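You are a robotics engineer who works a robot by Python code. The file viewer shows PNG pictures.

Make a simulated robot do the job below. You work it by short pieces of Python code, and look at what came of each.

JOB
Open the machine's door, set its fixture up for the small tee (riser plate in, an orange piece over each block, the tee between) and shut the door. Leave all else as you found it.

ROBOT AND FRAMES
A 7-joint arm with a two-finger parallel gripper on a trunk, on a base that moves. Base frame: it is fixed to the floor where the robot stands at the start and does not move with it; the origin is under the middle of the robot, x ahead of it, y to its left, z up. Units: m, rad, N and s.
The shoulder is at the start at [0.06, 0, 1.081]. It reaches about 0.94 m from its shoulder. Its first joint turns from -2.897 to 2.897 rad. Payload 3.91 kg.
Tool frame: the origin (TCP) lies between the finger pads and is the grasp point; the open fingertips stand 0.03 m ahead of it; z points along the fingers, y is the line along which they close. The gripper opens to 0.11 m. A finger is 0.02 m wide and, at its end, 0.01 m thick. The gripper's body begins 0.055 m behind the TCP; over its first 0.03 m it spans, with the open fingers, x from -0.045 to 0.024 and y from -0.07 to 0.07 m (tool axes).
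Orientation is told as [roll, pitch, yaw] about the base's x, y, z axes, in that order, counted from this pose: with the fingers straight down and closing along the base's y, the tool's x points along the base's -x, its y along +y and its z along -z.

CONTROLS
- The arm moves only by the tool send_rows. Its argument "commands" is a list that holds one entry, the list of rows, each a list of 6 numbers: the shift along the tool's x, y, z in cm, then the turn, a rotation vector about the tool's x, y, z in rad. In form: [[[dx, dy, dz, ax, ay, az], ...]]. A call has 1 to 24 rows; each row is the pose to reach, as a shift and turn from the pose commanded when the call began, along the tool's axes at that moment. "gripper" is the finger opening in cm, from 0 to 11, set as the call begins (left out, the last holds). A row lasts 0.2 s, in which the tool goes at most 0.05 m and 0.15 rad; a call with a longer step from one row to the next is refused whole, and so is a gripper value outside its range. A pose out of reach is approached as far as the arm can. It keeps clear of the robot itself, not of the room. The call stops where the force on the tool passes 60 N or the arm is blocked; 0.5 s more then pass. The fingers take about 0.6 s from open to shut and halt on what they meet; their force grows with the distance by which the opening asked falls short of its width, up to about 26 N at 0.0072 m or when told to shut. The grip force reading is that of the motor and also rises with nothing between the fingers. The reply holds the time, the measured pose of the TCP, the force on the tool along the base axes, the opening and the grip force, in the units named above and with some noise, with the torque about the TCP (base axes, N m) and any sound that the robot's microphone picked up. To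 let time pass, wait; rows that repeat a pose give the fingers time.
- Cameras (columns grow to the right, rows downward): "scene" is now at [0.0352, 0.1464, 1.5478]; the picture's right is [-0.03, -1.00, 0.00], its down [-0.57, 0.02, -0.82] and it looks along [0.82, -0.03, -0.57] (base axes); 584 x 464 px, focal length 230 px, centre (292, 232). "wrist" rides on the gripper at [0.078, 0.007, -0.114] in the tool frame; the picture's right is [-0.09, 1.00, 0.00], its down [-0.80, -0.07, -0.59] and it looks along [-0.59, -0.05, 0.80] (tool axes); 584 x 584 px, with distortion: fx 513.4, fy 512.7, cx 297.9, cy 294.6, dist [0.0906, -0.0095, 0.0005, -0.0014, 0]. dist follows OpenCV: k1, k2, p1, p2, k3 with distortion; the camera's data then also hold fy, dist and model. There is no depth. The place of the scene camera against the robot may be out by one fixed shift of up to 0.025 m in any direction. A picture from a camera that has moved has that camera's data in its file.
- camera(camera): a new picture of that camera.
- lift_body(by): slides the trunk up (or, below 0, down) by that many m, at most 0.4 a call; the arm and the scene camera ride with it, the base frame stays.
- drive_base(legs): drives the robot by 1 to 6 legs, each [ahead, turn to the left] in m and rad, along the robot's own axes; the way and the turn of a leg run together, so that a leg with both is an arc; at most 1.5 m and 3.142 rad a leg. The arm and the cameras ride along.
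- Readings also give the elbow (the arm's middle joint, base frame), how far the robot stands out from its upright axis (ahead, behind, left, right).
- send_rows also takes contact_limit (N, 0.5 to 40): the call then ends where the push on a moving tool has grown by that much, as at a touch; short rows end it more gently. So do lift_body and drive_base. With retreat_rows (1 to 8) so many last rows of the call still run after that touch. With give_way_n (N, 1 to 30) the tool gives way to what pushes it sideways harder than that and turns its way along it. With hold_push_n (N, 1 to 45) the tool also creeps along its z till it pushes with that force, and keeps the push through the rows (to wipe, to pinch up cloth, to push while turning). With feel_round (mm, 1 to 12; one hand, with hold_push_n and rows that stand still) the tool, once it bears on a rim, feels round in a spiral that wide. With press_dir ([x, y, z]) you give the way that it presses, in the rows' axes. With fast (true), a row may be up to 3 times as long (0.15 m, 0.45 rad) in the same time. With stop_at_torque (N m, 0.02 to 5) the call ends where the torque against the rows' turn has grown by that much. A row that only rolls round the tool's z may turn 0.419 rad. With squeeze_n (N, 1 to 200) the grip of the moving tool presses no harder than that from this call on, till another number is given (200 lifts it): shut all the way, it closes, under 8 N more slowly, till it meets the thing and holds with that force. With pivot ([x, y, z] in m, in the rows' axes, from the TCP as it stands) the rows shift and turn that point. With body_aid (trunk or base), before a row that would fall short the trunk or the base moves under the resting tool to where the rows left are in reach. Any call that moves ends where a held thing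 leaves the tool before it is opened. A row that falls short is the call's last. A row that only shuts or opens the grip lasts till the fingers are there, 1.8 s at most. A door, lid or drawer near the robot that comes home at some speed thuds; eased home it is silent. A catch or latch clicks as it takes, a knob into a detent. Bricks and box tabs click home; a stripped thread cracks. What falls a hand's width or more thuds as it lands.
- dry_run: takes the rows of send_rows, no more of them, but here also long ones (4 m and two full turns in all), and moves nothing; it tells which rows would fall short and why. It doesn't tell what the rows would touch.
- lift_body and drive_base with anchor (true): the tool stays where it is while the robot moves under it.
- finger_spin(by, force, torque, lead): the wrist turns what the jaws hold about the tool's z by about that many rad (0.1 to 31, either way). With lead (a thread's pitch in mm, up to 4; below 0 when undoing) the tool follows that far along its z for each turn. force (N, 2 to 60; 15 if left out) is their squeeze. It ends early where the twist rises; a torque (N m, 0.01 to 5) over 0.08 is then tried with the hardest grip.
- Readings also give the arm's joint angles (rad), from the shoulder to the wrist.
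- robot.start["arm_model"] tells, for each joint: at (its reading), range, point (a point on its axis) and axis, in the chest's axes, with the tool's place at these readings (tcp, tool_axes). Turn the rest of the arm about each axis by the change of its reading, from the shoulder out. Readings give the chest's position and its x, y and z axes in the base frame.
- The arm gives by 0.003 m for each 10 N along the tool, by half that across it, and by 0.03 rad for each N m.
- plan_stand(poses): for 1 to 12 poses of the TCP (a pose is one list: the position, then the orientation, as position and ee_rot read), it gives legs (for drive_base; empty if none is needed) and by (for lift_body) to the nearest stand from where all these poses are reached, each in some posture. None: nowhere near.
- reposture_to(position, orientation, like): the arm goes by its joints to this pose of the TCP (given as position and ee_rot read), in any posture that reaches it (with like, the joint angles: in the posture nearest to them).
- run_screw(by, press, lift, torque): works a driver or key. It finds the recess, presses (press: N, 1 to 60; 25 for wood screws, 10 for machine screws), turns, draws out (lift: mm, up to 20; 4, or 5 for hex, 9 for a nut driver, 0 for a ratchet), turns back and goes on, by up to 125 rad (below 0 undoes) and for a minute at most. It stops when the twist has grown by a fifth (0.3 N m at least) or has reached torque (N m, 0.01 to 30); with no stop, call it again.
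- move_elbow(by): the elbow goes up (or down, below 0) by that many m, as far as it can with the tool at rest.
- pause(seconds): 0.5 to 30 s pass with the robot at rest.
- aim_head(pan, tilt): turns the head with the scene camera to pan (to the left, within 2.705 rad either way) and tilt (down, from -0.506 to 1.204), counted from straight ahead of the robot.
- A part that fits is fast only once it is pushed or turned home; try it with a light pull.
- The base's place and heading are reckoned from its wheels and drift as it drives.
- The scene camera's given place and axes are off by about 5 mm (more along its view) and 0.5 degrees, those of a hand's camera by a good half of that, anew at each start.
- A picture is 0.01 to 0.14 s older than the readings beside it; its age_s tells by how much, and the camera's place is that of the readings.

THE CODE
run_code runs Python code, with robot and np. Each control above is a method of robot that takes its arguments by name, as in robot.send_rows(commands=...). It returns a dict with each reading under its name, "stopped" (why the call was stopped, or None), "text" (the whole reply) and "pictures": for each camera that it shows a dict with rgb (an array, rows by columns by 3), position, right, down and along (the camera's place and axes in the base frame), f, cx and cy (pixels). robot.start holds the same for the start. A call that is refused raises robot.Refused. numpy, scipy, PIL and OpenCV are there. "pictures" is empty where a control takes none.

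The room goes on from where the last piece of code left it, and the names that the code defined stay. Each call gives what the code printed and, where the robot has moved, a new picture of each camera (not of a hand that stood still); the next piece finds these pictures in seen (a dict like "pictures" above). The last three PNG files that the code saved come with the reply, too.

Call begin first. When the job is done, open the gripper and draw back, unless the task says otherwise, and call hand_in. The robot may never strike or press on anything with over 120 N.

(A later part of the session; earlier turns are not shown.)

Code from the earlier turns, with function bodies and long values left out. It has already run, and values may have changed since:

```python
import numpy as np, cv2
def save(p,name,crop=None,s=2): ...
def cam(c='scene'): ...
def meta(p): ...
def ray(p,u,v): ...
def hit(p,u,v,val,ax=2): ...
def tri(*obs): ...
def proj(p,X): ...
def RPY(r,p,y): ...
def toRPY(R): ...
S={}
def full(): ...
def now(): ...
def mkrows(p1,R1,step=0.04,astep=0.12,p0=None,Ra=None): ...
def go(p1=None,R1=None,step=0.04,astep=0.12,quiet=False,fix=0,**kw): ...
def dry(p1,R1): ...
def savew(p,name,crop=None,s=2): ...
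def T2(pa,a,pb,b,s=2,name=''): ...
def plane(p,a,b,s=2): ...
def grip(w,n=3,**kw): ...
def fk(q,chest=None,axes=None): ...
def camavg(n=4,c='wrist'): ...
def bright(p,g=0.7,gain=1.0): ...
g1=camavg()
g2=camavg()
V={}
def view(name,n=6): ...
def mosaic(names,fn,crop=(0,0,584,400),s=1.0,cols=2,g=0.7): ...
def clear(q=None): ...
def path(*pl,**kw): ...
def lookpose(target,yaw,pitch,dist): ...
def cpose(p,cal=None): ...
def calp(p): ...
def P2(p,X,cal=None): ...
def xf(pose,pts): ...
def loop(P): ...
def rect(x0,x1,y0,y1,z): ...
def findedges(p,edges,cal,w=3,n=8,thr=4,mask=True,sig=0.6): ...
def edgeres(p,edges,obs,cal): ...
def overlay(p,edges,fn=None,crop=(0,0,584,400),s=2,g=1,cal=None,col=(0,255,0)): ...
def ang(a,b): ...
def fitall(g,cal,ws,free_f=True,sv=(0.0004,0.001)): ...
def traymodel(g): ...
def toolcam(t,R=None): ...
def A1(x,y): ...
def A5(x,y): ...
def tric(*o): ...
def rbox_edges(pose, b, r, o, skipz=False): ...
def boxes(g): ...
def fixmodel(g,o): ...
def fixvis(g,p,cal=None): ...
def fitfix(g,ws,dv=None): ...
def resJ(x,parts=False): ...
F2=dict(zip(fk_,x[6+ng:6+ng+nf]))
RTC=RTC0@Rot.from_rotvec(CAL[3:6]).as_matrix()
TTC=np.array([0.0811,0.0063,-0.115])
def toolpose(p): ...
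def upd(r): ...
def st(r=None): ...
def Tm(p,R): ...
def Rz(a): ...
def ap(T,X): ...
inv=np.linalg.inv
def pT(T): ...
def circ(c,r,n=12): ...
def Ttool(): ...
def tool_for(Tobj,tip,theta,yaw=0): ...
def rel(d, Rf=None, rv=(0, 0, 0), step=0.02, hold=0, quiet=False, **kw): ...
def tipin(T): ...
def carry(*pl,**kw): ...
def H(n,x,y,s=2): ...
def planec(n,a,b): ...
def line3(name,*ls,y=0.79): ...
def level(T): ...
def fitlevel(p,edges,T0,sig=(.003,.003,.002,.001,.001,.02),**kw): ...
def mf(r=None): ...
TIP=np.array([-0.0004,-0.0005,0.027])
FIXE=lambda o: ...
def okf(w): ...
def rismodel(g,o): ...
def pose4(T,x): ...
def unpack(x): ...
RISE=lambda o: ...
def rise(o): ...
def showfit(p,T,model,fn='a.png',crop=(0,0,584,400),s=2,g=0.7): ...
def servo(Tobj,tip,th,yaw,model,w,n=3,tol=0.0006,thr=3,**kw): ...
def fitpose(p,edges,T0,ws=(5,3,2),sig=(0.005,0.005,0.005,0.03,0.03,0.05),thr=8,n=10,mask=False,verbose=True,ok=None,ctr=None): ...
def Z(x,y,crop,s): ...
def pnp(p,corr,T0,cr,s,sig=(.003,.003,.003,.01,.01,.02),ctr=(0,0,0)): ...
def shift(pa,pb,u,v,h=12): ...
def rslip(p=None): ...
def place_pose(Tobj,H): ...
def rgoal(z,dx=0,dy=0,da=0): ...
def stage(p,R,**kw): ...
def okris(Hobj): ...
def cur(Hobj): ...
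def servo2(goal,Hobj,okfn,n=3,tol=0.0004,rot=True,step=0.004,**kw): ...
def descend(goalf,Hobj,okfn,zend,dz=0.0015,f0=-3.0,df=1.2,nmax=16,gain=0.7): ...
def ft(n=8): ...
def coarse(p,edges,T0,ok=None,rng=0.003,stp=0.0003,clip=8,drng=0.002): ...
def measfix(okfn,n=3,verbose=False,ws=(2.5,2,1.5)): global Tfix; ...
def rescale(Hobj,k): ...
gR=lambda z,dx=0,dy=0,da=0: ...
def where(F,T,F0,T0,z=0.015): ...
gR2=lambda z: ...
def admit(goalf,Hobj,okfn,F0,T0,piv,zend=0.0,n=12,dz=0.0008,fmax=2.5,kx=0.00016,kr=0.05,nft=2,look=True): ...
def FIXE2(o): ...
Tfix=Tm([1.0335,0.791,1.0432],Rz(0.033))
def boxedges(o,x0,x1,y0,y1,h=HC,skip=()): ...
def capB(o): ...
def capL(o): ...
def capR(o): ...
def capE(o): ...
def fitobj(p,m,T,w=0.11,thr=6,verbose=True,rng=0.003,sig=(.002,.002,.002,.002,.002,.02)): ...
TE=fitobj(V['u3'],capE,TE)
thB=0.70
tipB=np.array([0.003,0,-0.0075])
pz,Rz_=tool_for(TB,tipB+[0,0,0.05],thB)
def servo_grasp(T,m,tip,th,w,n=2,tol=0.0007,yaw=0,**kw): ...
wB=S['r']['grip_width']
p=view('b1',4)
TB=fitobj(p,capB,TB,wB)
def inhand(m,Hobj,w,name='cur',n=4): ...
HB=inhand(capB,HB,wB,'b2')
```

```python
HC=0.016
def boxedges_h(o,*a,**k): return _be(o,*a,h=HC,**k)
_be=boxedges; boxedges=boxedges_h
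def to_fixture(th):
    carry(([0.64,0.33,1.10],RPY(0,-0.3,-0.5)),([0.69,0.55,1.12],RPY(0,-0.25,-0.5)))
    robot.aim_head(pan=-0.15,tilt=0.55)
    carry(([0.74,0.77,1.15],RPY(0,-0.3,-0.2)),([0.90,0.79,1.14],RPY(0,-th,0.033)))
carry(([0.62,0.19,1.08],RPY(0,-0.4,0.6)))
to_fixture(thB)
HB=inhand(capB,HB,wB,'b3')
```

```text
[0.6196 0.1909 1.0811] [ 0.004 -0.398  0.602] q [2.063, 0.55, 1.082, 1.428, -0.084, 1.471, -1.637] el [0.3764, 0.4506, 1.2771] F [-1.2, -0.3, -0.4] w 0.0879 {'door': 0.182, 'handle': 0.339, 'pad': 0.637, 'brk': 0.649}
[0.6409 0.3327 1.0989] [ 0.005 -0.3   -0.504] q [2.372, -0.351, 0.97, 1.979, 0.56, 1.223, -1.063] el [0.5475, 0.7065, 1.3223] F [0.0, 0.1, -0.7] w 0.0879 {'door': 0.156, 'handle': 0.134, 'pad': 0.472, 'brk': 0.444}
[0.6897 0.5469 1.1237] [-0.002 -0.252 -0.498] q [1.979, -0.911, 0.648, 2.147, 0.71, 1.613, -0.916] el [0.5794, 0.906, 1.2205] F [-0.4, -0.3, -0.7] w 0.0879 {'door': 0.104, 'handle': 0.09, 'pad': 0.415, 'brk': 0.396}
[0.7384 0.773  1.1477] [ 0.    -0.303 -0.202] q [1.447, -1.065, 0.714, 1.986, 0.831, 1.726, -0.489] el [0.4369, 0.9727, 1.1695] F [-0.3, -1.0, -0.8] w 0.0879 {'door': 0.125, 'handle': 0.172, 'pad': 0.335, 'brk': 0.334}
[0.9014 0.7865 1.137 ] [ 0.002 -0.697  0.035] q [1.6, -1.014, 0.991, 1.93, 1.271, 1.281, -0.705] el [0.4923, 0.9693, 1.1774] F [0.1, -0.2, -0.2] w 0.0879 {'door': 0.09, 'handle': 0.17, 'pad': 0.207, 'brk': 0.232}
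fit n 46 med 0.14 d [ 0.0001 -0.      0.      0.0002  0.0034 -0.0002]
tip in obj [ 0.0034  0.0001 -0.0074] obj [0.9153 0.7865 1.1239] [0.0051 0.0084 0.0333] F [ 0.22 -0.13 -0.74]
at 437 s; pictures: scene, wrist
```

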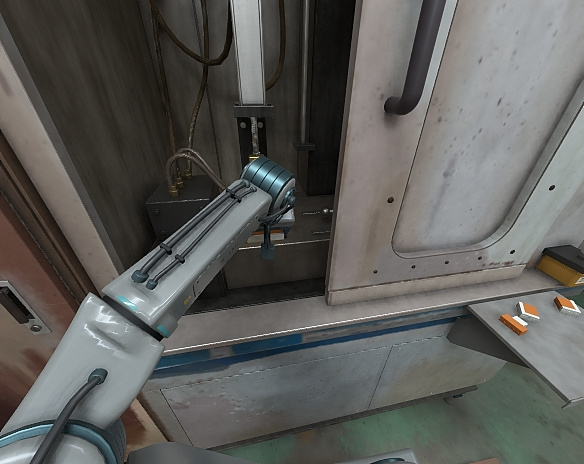

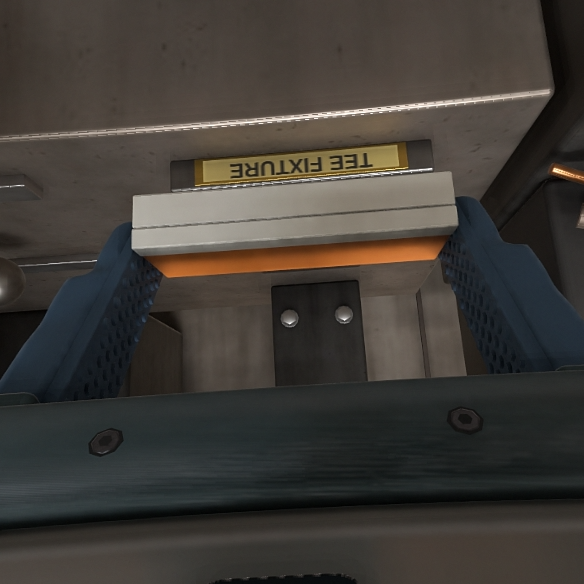

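```python
r=upd(robot.move_elbow(by=0.08)); full()
BX=boxes({**F2,'z':0}); print(BX)
cen=lambda k: np.array([(BX[k][0]+BX[k][1])/2,(BX[k][2]+BX[k][3])/2])
def okobj(m,Hobj,w):
    q=toolcam(TTC,RTC); msk=np.zeros((584,584),np.uint8)
    P=ap(Hobj,np.array(m(ap(inv(Hobj),TTC)),float).reshape(-1,3)); cv2.fillConvexPoly(msk,cv2.convexHull(np.round(P2(q,P,np.zeros(6))).astype(np.int32)),1)
    msk=cv2.dilate(msk,np.ones((11,11),np.uint8)); f=okf(w)
    return lambda u: f(u) and not msk[int(np.clip(u[1],0,583)),int(np.clip(u[0],0,583))]
HBk=rescale(HB,0.996)
gB=lambda z,dx=0,dy=0: Tm([cen('B')[0]+dx,cen('B')[1]+dy,z+0.016],np.eye(3))
FIXM=FIXE2
def measfix(okfn,n=3,verbose=False,ws=(2.5,2,1.5),rng=0.003):
    global Tfix
    p=view('cur',n); T0=Tfix.copy(); T0[:3,:3]=Rz(0.033); T0=coarse(p,FIXM,T0,okfn,rng=rng)
    Tfix=fitpose(p,FIXM,T0,ws=ws,sig=(.002,.002,.002,.003,.003,.004),thr=2.5,ok=okfn,ctr=(0.08,0,0),verbose=verbose); return p
okB=okobj(capB,HB,wB)
path(place_pose(Tfix@gB(0.055,-0.11),HBk),step=0.02)
p=measfix(okB,3,True,rng=0.005); print(pT(Tfix))
path(place_pose(level(Tfix)@gB(0.044,-0.06),HBk),step=0.01,contact_limit=4)
p=measfix(okB,3,True); print(pT(Tfix)); showfit(p,[Tfix,Ttool()@HB],[FIXM,capB],'b.png',g=0.6)
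path(place_pose(level(Tfix)@gB(0.026,-0.03),HBk),place_pose(level(Tfix)@gB(0.026),HBk),step=0.01,contact_limit=4)
p=measfix(okB,4,True); print(pT(Tfix),pT(inv(gB(0))@cur(HBk))); showfit(p,[Tfix,Ttool()@HB],[FIXM,capB],g=0.6)
```

```text
q [1.388, -0.728, 1.108, 1.929, 0.97, 0.962, -0.532] elbow [0.4414, 0.8966, 1.2577] base [0.3933, 0.6536, -0.002] trunk [-0.406, 0.204] chest [0.3879, 0.6546, 0.9634] out [0.541, 0.255, 0.325, 0.258]
{'R': (np.float64(0.03049599626427105), np.float64(0.06412858583846696), np.float64(-0.04433128086530714), np.float64(-0.0221077741830737), 0, np.float64(0.015539215606952754)), 'L': (np.float64(0.03049599626427105), np.float64(0.06412858583846696), np.float64(0.021966701694151013), np.float64(0.04419020837638445), 0, np.float64(0.015539215606952754)), 'E': (np.float64(0.06525980261852406), np.float64(0.10625573916701285), np.float64(0.0495995418972954), np.float64(0.06633290302230384), 0, np.float64(0.012480590972015603)), 'B': (np.float64(0.10801998486374832), np.float64(0.12649758654584015), np.float64(-0.040092075941923926), np.float64(0.039922138951788214), 0, np.float64(0.015539215606952754)), 'P': (0, np.float64(0.1405583794076555), np.float64(-0.07518364628759239), np.float64(0.07518364628759239), np.float64(-0.02051048183309751), 0)}
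[1.028  0.7933 1.1272] [-0.001 -0.703  0.037] q [1.859, -0.724, 1.522, 1.592, 1.019, 0.941, -0.471] el [0.557, 0.8849, 1.2457] F [0.0, 0.2, -0.9] w 0.0879 {'door': 0.091, 'handle': 0.189, 'pad': 0.09, 'brk': 0.143}
fit n 137 med 0.42 d [-0.0002 -0.0002  0.0004  0.001  -0.0019 -0.0017]
[1.0334 0.7902 1.0417] [ 0.001  -0.0019  0.0313]
[1.0772 0.794  1.1144] [-0.006 -0.705  0.036] q [2.04, -0.782, 1.648, 1.442, 1.063, 0.956, -0.449] el [0.6059, 0.8791, 1.2294] F [0.3, -0.6, 0.2] w 0.0879 {'door': 0.106, 'handle': 0.211, 'pad': 0.053, 'brk': 0.109}
fit n 118 med 0.23 d [ 0.      0.0001 -0.0001  0.0014 -0.0005 -0.0018]
[1.0326 0.7904 1.0421] [ 0.0014 -0.0005  0.0312]
[1.1051 0.7916 1.0977] [-0.004 -0.713  0.039] q [2.133, -0.827, 1.71, 1.375, 1.101, 0.942, -0.45] el [0.6333, 0.875, 1.2121] F [-0.2, -0.2, -0.4] w 0.0879 {'door': 0.112, 'handle': 0.225, 'pad': 0.043, 'brk': 0.1}
[1.1378 0.7936 1.0966] [-0.011 -0.703  0.042] q [2.241, -0.881, 1.754, 1.227, 1.112, 0.988, -0.394] el [0.6652, 0.8639, 1.1968] F [0.7, -0.7, -1.1] w 0.0879 {'door': 0.123, 'handle': 0.237, 'pad': 0.019, 'brk': 0.081}
fit n 72 med 0.17 d [ 0.0002 -0.      0.      0.0006 -0.0003  0.0007]
[1.0328 0.79   1.0421] [ 0.0006 -0.0003  0.0337] [ 0.0017 -0.0003  0.0254] [-0.0039  0.0018 -0.0003]
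at 448 s; pictures: scene, wrist, b.png, a.png
```

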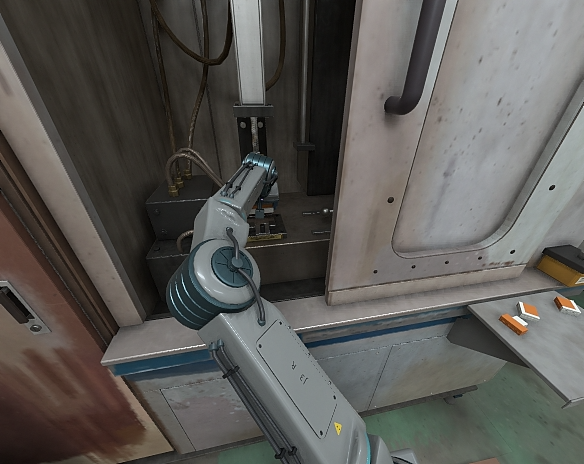

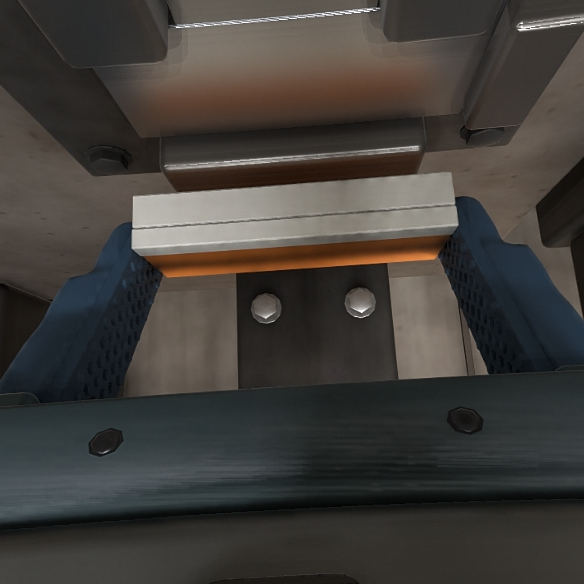

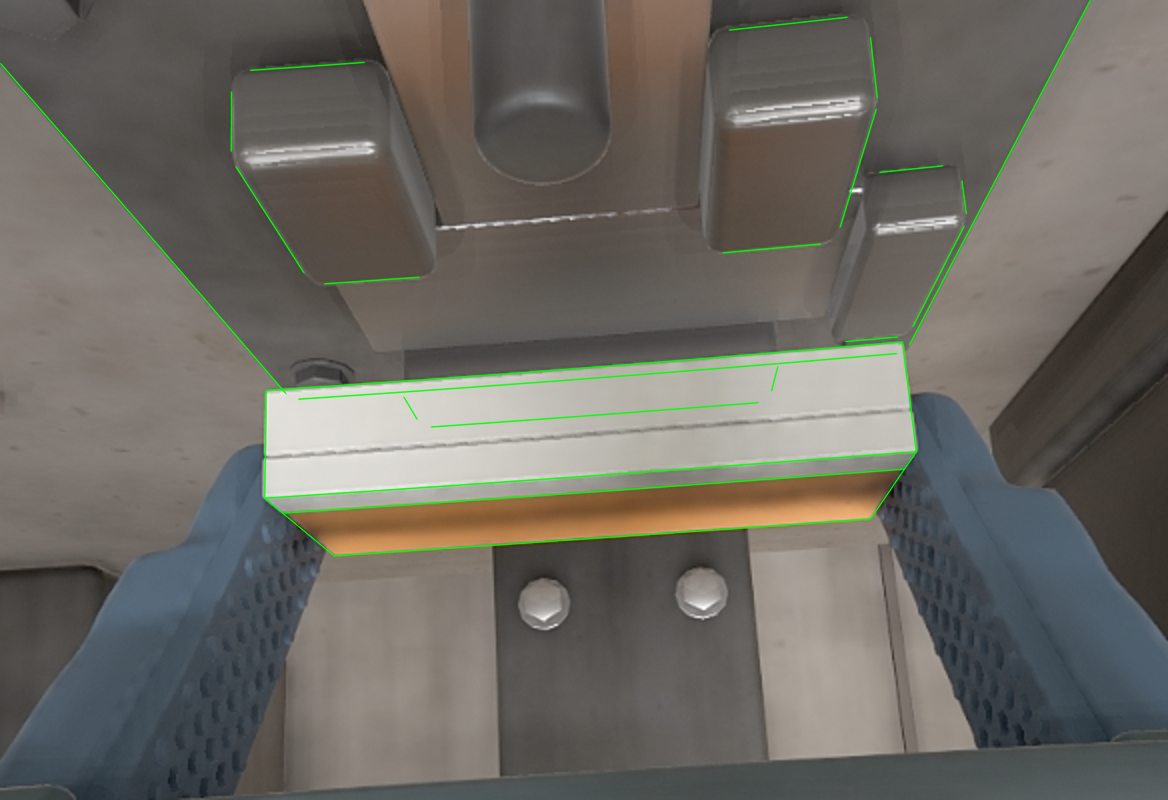

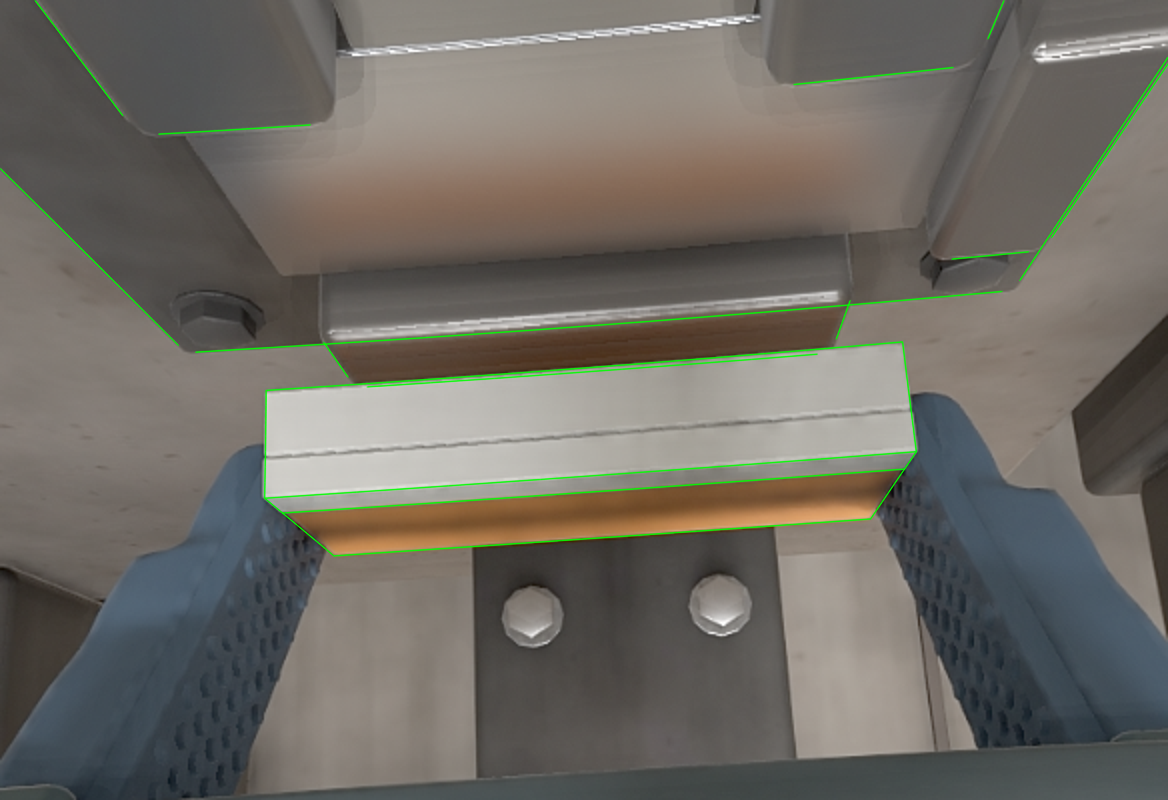

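```python
def FIXE3(o):
    out=[]
    for A,B in FIXE(o):
        A=A.copy();B=B.copy(); m=(A+B)/2
        cov=m[2]>-0.0001 and 0.02<m[0]<0.115 and abs(m[1])<0.055 and not (m[0]<0.06 and (m[0]<0.035 or abs(m[1])>0.035))
        if cov and max(A[2],B[2])<0.0065: continue
        if cov and min(A[2],B[2])<0.0065: A[2]=max(A[2],0.007);B[2]=max(B[2],0.007)
        if m[0]>0.13 and abs(A[1]-B[1])>0.1:
            out.append((A,np.array([A[0],-0.053,A[2]]))); continue
        out.append((A,B))
    return out
FIXM=FIXE3
servo2(gB(0.0185),HBk,okB,n=3,tol=0.0005,contact_limit=3)
F0_,T0_=ft(4); print(F0_,T0_)
def admit(goalf,Hobj,okfn,F0,T0,zend=0.006,n=12,dz=0.0012,fmax=2.5,kx=0.00016,nft=2,vis=0.4):
    for k in range(n):
        F,T=ft(nft); Rf=level(Tfix)[:3,:3]; dF=Rf.T@(F-F0); dT=Rf.T@(T-T0)
        measfix(okfn,2,rng=0.002); c=inv(goalf(0))@cur(Hobj)
        print(k,pT(c),'dF',np.round(dF,2),'dT',np.round(dT,2))
        if c[2,3]<zend+0.0018 and dF[2]>fmax*0.8: print('down'); return True
        lat=np.where(np.abs(dF[:2])>0.4,dF[:2],0)*kx
        if c[2,3]>0.016 and np.linalg.norm(dF)<0.6: lat=-vis*np.clip(c[:2,3],-0.001,0.001)
        d=np.r_[lat,-dz if dF[2]<fmax else (0 if dF[2]<1.8*fmax else dz/2)]
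        if np.linalg.norm(d)<1e-5: print('stuck'); return False
        rel(d,Rf=Rf,quiet=True)
admit(gB,HBk,okB,F0_,T0_,n=8)
showfit(V['cur'],[Tfix,Ttool()@HB],[FIXM,capB],g=0.6)
```

```text
servo err [-0.0006  0.0004 -0.0001] [-0.0021  0.0006  0.0028] F [ 0.1   0.05 -0.1 ] None
servo err [-0.0006 -0.0005  0.0007] [ 0.0058 -0.0002  0.0024] F [-0.01  0.36 -0.75] None
servo err [ 0.0007  0.0002 -0.0006] [-0.0035  0.0014 -0.0072] F [ 0.02  0.25 -0.71] None
[ 0.085  -0.1775 -0.2175] [ 0.      0.0175 -0.0025]
0 [0.0007 0.0002 0.0179] [-0.0036  0.0014 -0.0069] dF [-0.1   0.02 -0.23] dT [-0.01  0.    0.01]
1 [-0.0012  0.0003  0.0174] [-0.0025  0.0002 -0.0057] dF [-0.15  0.09 -0.47] dT [0.02 0.01 0.01]
2 [-0.001   0.0005  0.016 ] [-0.0024  0.0014 -0.0061] dF [-0.28 -0.02 -0.01] dT [ 0.01 -0.04  0.  ]
3 [ 0.     -0.0001  0.0147] [-0.0025  0.001  -0.0065] dF [ 0.21  0.73 -0.3 ] dT [ 0.02 -0.04 -0.04]
4 [0.0002 0.0001 0.0134] [-0.0031  0.0009 -0.0061] dF [ 0.11  0.53 -0.36] dT [ 0.02 -0.03 -0.01]
5 [0.0002 0.0003 0.0121] [-0.0031  0.0014 -0.0077] dF [-0.04  0.31 -0.1 ] dT [ 0.01 -0.03 -0.02]
6 [0.0005 0.0004 0.0108] [-0.0031  0.0002 -0.0077] dF [ 0.18  0.33 -0.18] dT [ 0.   -0.   -0.01]
7 [0.0007 0.0005 0.0094] [-0.0043  0.0011 -0.0085] dF [-0.15 -0.05 -0.37] dT [-0.01 -0.02  0.03]
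at 470 s; pictures: scene, wrist, a.png
```

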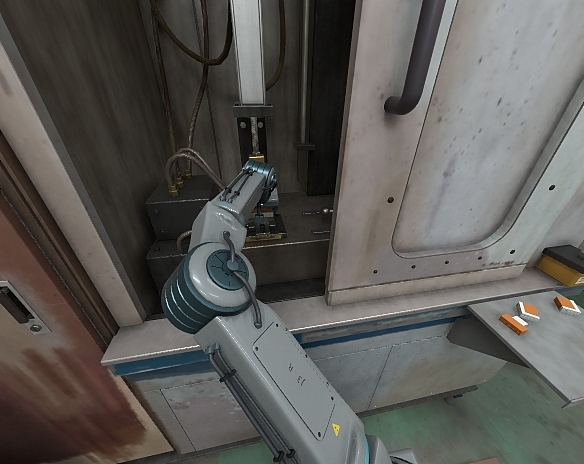

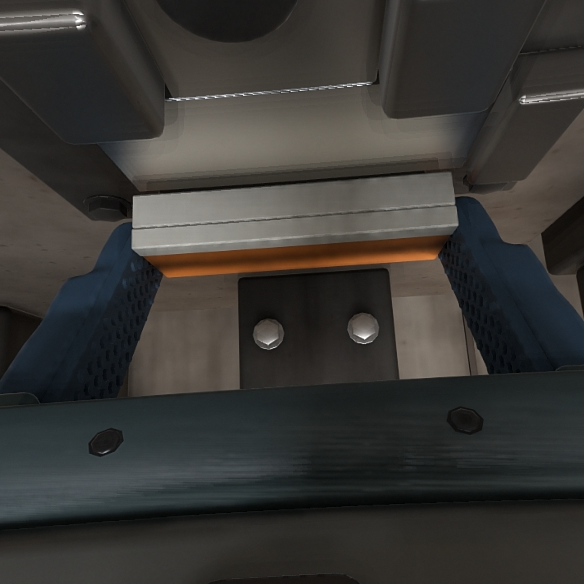

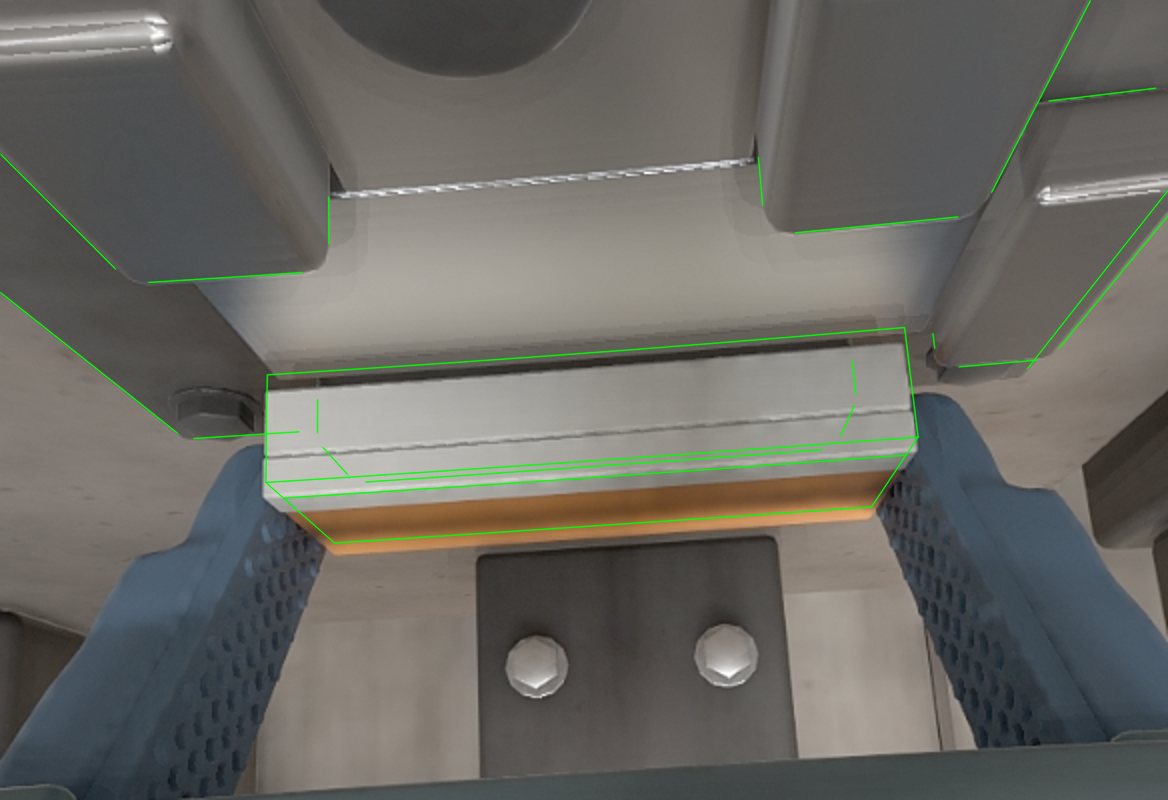

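```python
F0_=np.array([0.0,0.0,-0.45])
admit(gB,HBk,okB,F0_,T0_,n=8,dz=0.001)
p=view('cur',3); showfit(p,[Tfix,Ttool()@HB],[FIXM,capB],g=0.6)
```

```text
0 [0.0005 0.0006 0.0083] [-0.0036  0.0013 -0.0076] dF [-0.51 -0.63  0.3 ] dT [-0.  0.  0.]
1 [0.0006 0.0005 0.007 ] [-0.0035 -0.0002 -0.0069] dF [-0.53 -0.63 -0.06] dT [-0.01  0.02 -0.01]
2 [0.0001 0.0006 0.006 ] [-0.0033 -0.0023 -0.0052] dF [ 1.51 -0.83  1.26] dT [-0.03 -0.07  0.08]
3 [0.     0.0006 0.006 ] [-0.0024 -0.0004 -0.0079] dF [ 0.12 -1.29  1.16] dT [-0.01 -0.04  0.03]
4 [0.0004 0.0005 0.0058] [ 0.0001 -0.0019 -0.0076] dF [-1.1  -0.6   4.29] dT [ 0.12 -0.   -0.01]
down
at 480 s; pictures: scene, wrist, a.png
```

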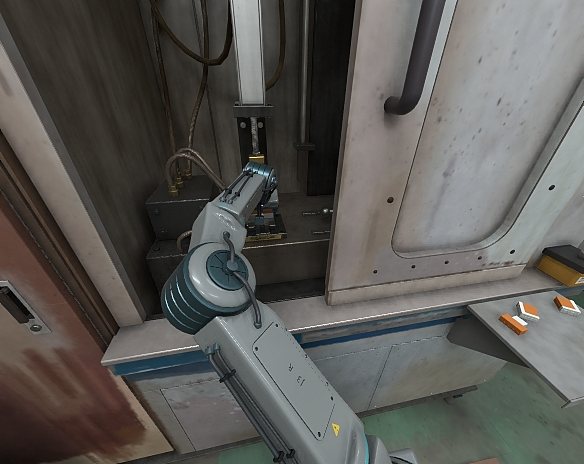

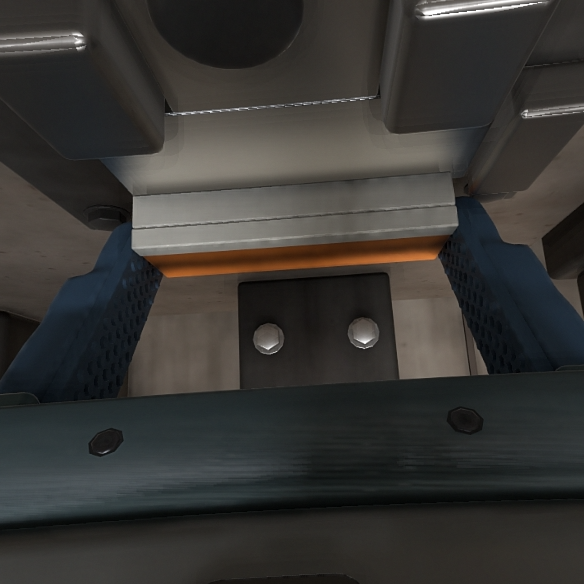

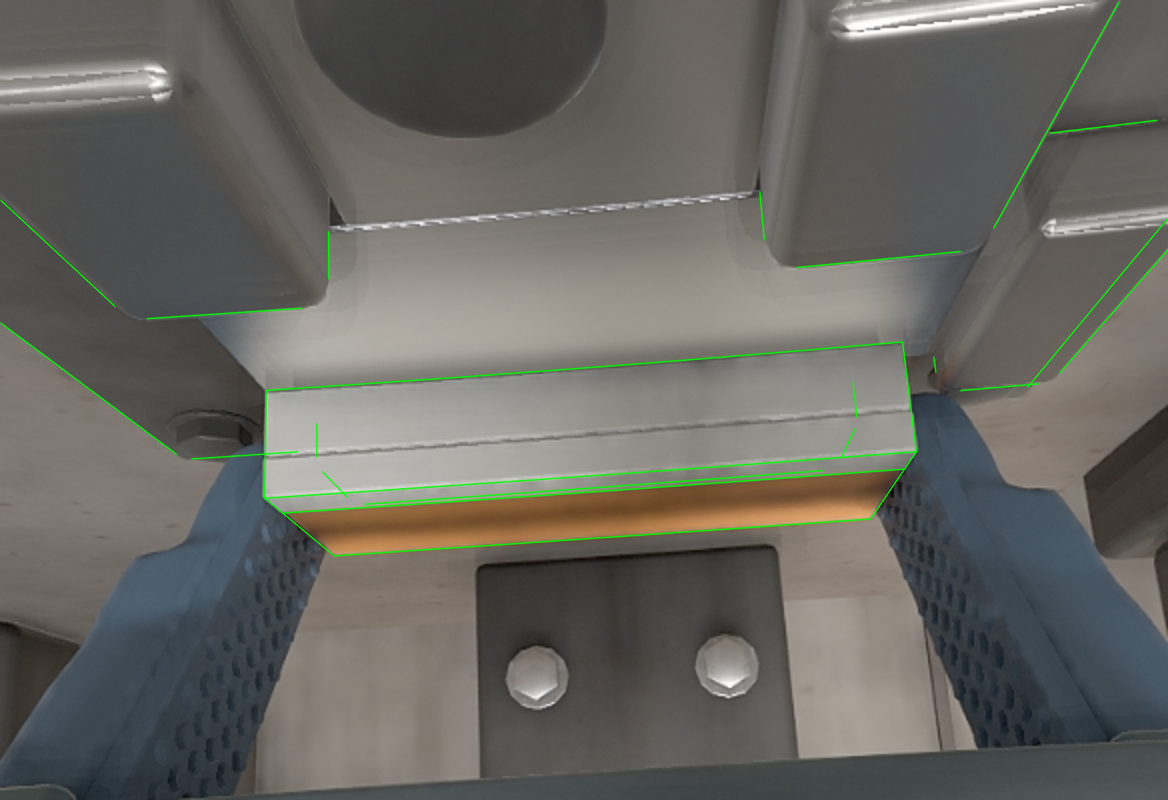

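```python
grip(9.5,4)
Rf=level(Tfix)[:3,:3]
rel([0,0,0.020],Rf=Rf,step=0.004,contact_limit=4)
rel([-0.05,0,0.016],Rf=Rf,step=0.01)
rel([-0.07,0,0.01],Rf=Rf,step=0.02)
p=measfix(okf(0.095),3,True); T=fitobj(p,capB,Tfix@gB(0.006),0.095,sig=(.001,.001,.001,.01,.01,.02)); print(pT(inv(gB(0))@inv(Tfix)@T)); showfit(p,[Tfix,T],[FIXM,capB],g=0.6)
path(([0.93,0.83,1.17],RPY(0,-0.85,0.15))); view('n0',3)
path(([0.93,0.88,1.19],RPY(0,-0.8,-0.1))); view('n1',3)
mosaic(['n0','n1'],'b.png',s=2,cols=1,g=0.7)
```

```text
t 481.4 p [1.1367 0.7945 1.0783] rpy [-0.009 -0.705  0.033] F [0.1, -0.4, 0.4] T [-0.03, -0.02, -0.03] w 0.0951 gf 0.1 stop None
  >> mean force: [-0.17, 0.07, 0.06]
t 483.0 p [1.1355 0.7935 1.0943] rpy [-0.01  -0.704  0.033] F [-0.8, 0.2, 1.0] T [0.04, 0.02, -0.01] w 0.0951 gf 0.1 stop None
t 484.7 p [1.085  0.7924 1.1103] rpy [-0.01  -0.705  0.033] F [0.1, 0.5, -0.6] T [-0.01, -0.01, 0.0] w 0.0951 gf 0.1 stop None
t 486.0 p [1.018  0.7904 1.1221] rpy [-0.007 -0.706  0.031] F [0.4, 0.6, -0.5] T [-0.04, 0.01, 0.0] w 0.0951 gf 0.1 stop None
fit n 269 med 0.33 d [ 0.0002  0.0001 -0.0006 -0.0001  0.0026  0.0007]
fit n 80 med 0.35 d [ 0.0005  0.0002 -0.0006  0.0021  0.0015 -0.0033]
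[0.0005 0.0002 0.0054] [ 0.0022 -0.0011 -0.0033]
[0.9294 0.8279 1.1708] [ 0.003 -0.847  0.152] q [1.346, -0.648, 1.176, 1.857, 1.023, 0.812, -0.588] el [0.4356, 0.8754, 1.2731] F [0.3, -0.2, -0.4] w 0.0951 {'door': 0.112, 'handle': 0.185, 'pad': 0.183, 'brk': 0.201}
[0.929  0.8835 1.1899] [-0.008 -0.802 -0.094] q [1.456, -0.878, 1.171, 1.639, 0.902, 1.03, -0.117] el [0.451, 0.9374, 1.2153] F [-0.2, 0.0, 0.1] w 0.0951 {'door': 0.194, 'handle': 0.267, 'pad': 0.194, 'brk': 0.194}
at 489 s; pictures: scene, wrist, a.png, b.png
```

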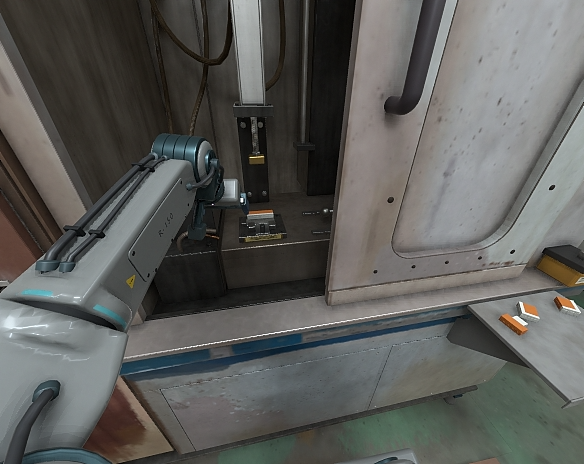

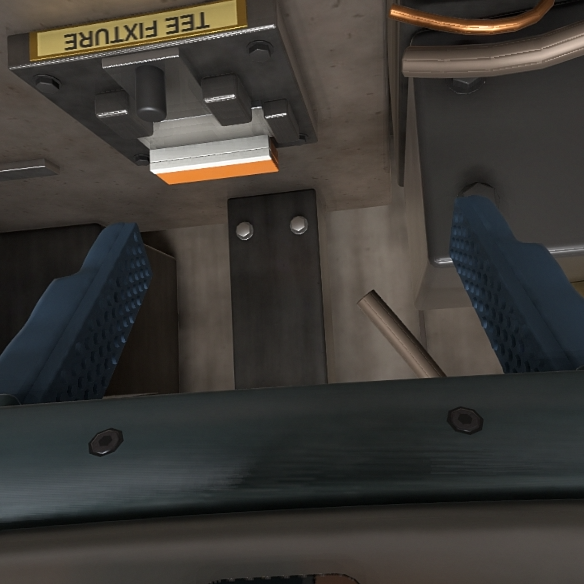

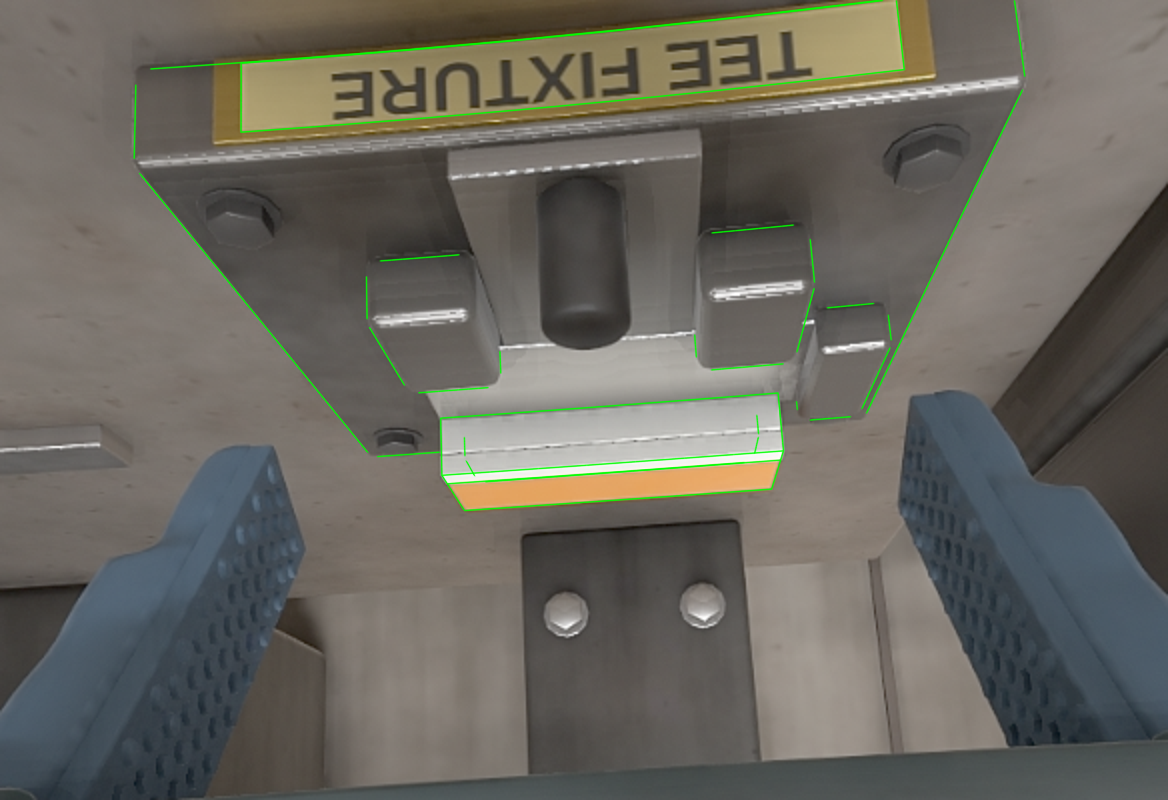

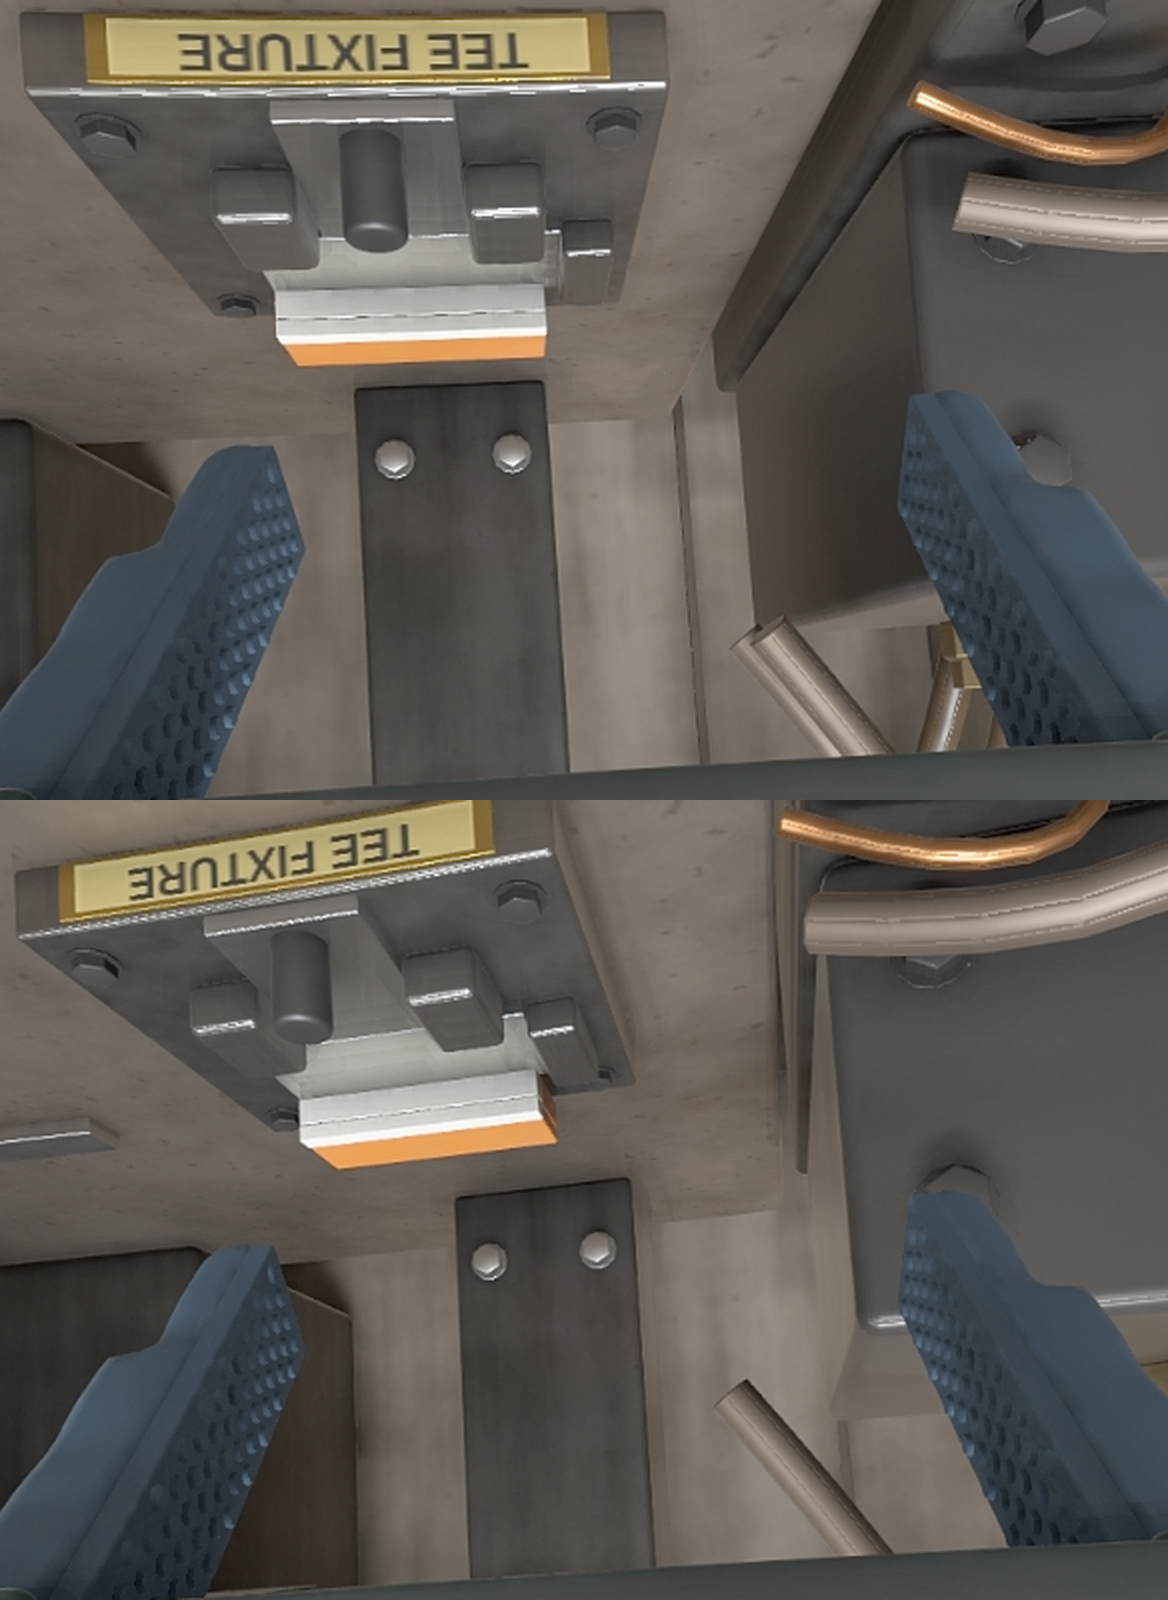

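```python
def inF(X): return ap(inv(level(Tfix)),X)
V['g1']=g1;V['g2']=g2
for n,o in dict(nozzle=[H('n0',768,627),H('n1',731,1395-800),H('g1',1014,48),H('g2',792,50)],nozzle2=[H('n0',746,640),H('g1',974,90)],tube=[H('n0',962,200),H('n1',812,924-800)],copper=[H('n0',916,95),H('n1',786,822-800)],boxfoot=[H('n0',905,138),H('n1',822,872-800)],pad=[H('g1',732,328),H('g2',526,341)]).items():
    X,e=tric(*o); print(n,inF(X),e)
X=hit(calp(V['n1']),860/2,(1325-800)/2,1.06,0); print('box top corner if x=1.06',inF(X)); print(inF(hit(calp(V['n1']),860/2,(1325-800)/2,1.08,0)))
def handpts(T,w):
    P=[[x,y,z] for x in(-0.024,0.024) for y in np.linspace(-0.075,0.075,7) for z in(-0.055,-0.08,-0.105)]+[[-0.045,y,z] for y in(-0.022,0.022) for z in(-0.055,-0.09)]
    return ap(T,P)
for th in (0.6,0.7,0.8):
    for zb in (0.006,0.022):
        p_,R_=tool_for(Tm([cen('E')[0],cen('E')[1],zb+0.016],np.eye(3)),[0.0,-0.0068,-0.0075],th); P=handpts(Tm(p_,R_),0.04); Q_=P[P[:,1]>0.09]
        print(th,zb,'rail end max x',Q_[Q_[:,0].argmax()],'at z>0.12',Q_[Q_[:,2]>0.12][:,0].max() if (Q_[:,2]>0.12).any() else None)
```

```text
nozzle [0.0725 0.1072 0.1293] [0.0015, 0.0013, 0.0007, 0.0009]
nozzle2 [0.0982 0.1047 0.1313] [0.0003, 0.0003]
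tube [-0.0177  0.1368  0.0383] [0.0003, 0.0003]
copper [-0.0065  0.1333  0.0064] [0.0, 0.0]
boxfoot [0.0247 0.1429 0.0001] [0.0, 0.0]
pad [0.07   0.0231 0.2001] [0.0001, 0.0001]
box top corner if x=1.06 [0.0309 0.1434 0.1204]
[0.0509 0.1449 0.1168]
0.6 0.006 rail end max x [0.0589 0.1017 0.0955] at z>0.12 0.030702884916492215
0.6 0.022 rail end max x [0.0589 0.1017 0.1115] at z>0.12 0.04481894675136809
0.7 0.006 rail end max x [0.051  0.1017 0.0924] at z>0.12 0.018771311797307177
0.7 0.022 rail end max x [0.051  0.1017 0.1084] at z>0.12 0.03487675397824944
0.8 0.006 rail end max x [0.0434 0.1017 0.0886] at z>0.12 0.007509045234624548
0.8 0.022 rail end max x [0.0434 0.1017 0.1046] at z>0.12 0.025442947507112616
at 489 s; pictures: none, as the robot has not moved
```

```python
def to_tray(w):
    path(([0.88,0.80,1.16],RPY(0,-0.5,0.0)),([0.74,0.77,1.16],RPY(0,-0.25,-0.2)),([0.69,0.55,1.12],RPY(0,-0.2,-0.5)),([0.64,0.33,1.10],RPY(0,-0.25,-0.4)),gripper=w)
    robot.aim_head(pan=-1.1,tilt=0.7)
to_tray(5.0)
thE=0.70; tipE=np.array([0.001,-0.00675,-0.0065])
pz,Rz_=tool_for(level(TE),tipE+[0,0,0.045],thE); dry(pz,Rz_)
path((pz+[0,0,0.03],Rz_),(pz,Rz_))
p=view('cur',3); TE=fitobj(p,capE,TE,0.05,rng=0.004); print(pT(TE),tipin(TE)); showfit(p,TE,capE,g=0.9)
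```

```text
[0.8782 0.7967 1.1611] [ 0.001 -0.502 -0.002] q [1.408, -0.691, 1.114, 1.775, 0.78, 1.215, -0.344] el [0.4454, 0.8833, 1.2652] F [-0.8, 0.0, 0.7] w 0.0498 {'door': 0.102, 'handle': 0.166, 'pad': 0.214, 'brk': 0.224}
[0.7415 0.7735 1.1604] [ 0.005 -0.25  -0.2  ] q [1.194, -0.813, 0.798, 1.923, 0.627, 1.569, -0.225] el [0.3819, 0.9019, 1.2409] F [0.2, -0.5, -1.0] w 0.0498 {'door': 0.122, 'handle': 0.163, 'pad': 0.329, 'brk': 0.323}
[0.6895 0.5474 1.122 ] [-0.001 -0.198 -0.496] q [1.368, -0.588, 0.543, 2.122, 0.372, 1.36, -0.431] el [0.4313, 0.8373, 1.2959] F [-0.4, 0.2, -0.2] w 0.0498 {'door': 0.1, 'handle': 0.08, 'pad': 0.426, 'brk': 0.399}
[0.6405 0.3315 1.098 ] [ 0.001 -0.248 -0.406] q [1.471, -0.14, 0.307, 1.953, 0.234, 1.15, -0.84] el [0.4572, 0.6723, 1.3425] F [-0.1, 0.3, 0.2] w 0.0498 {'door': 0.155, 'handle': 0.191, 'pad': 0.558, 'brk': 0.523}
every row is in reach
[0.6927 0.1821 1.0249] [-0.004 -0.701  0.148] q [1.581, 0.389, 0.311, 1.656, 0.654, 1.11, -1.747] el [0.4599, 0.4773, 1.2975] F [0.2, 0.2, 0.2] w 0.0498 {'door': 0.136, 'handle': 0.25, 'pad': 0.605, 'brk': 0.589}
[0.6916 0.1813 0.9945] [-0.003 -0.699  0.146] q [1.583, 0.419, 0.311, 1.705, 0.672, 1.049, -1.799] el [0.4558, 0.4649, 1.2924] F [-0.5, -0.3, 0.3] w 0.0498 {'door': 0.137, 'handle': 0.255, 'pad': 0.608, 'brk': 0.594}
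fit n 112 med 0.25 d [-0.0009 -0.0002  0.0002  0.      0.0004 -0.0033]
[0.7055 0.1924 0.9367] [0.     0.0004 0.1396] (array([ 0.0023, -0.0098,  0.0373]), array([-0.005 , -0.6999,  0.0079]))
at 499 s; pictures: scene, wrist, a.png
```

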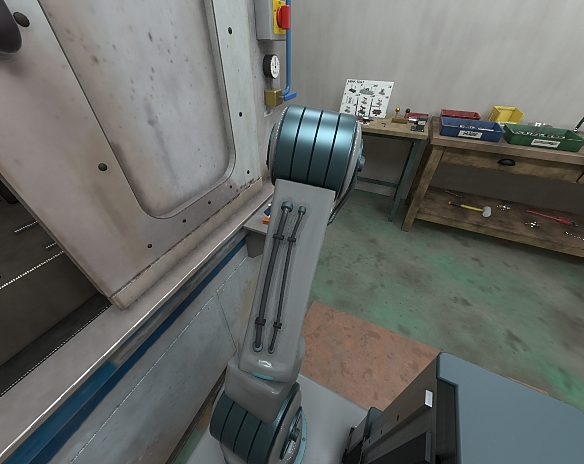

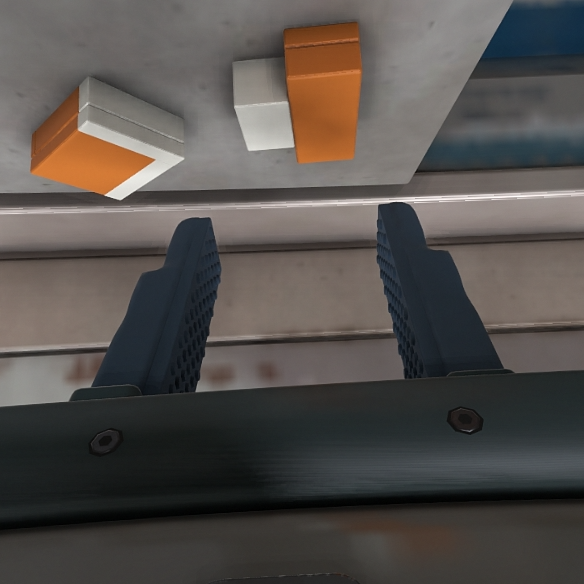

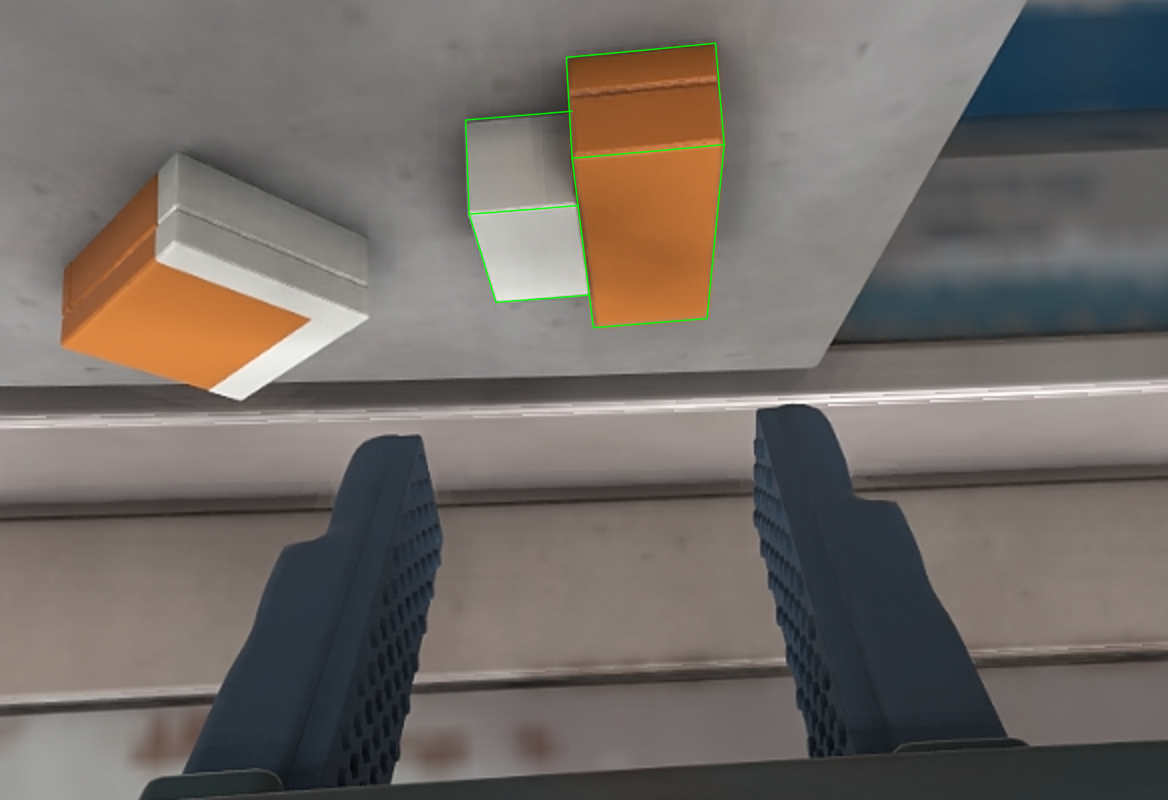

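```python
TE=servo_grasp(TE,capE,tipE+[0,0,0.02],thE,0.047,n=1,contact_limit=4,gripper=4.7)
TE=servo_grasp(TE,capE,tipE,thE,0.047,n=2,contact_limit=3.5)
showfit(V['cur'],TE,capE,'b.png',crop=(100,120,500,330),s=3,g=0.9)
e=tipin(TE)[0]-tipE; assert np.abs(e).max()<0.002 and not S['r']['stopped']
grip(0,4); wE=S['r']['grip_width']
p=view('cur',4); TE=fitobj(p,capE,TE,wE); HE=inv(Ttool())@TE; print(tipin(TE))
rel([0,0,0.012],step=0.003); rel([0,0,0.04],step=0.01)
HE=inhand(capE,HE,wE,'e3'); showfit(V['e3'],Ttool()@HE,capE,crop=(170,120,430,330),s=4.4,g=0.9)
```

```text
servo [-0.0014  0.0007 -0.0014] [-0.0004 -0.0071 -0.0045] None [ 0.19  0.05 -0.02]
servo [-0.0005  0.0007  0.0002] [ 0.0065  0.0027 -0.0069] None [ 0.4  -0.03 -0.2 ]
servo [ 0.0001 -0.0003  0.0011] [-0.0056  0.0014  0.0057] None [ 0.07  0.18 -0.47]
t 505.8 p [0.6895 0.1822 0.9522] rpy [-0.005 -0.698  0.143] F [-1.1, 1.2, -0.2] T [0.0, 0.01, 0.0] w 0.0365 gf 25.7 stop None
  >> mean force: [0.07, -0.21, -0.08]
fit n 85 med 0.26 d [ 0.0008 -0.     -0.0003 -0.0001 -0.     -0.0001]
(array([-0.0006, -0.0065, -0.0051]), array([-0.0052, -0.6982,  0.0057]))
t 507.5 p [0.6908 0.1827 0.9637] rpy [-0.004 -0.699  0.141] F [0.0, -0.5, -0.2] T [0.01, -0.01, -0.01] w 0.0365 gf 25.1 stop None
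t 508.7 p [0.6897 0.1824 1.0036] rpy [-0.004 -0.697  0.141] F [-0.1, -0.2, -0.4] T [-0.02, 0.0, 0.04] w 0.0365 gf 26.1 stop None
fit n 84 med 0.26 d [-0.0008  0.0001  0.0002  0.0003 -0.0017 -0.0005]
tip in obj [ 0.0001 -0.0065 -0.0053] obj [0.7063 0.1908 0.9881] [ 0.0016 -0.0015  0.1363] F [-0.44 -0.06 -0.54]
at 509 s; pictures: scene, wrist, b.png, a.png
```

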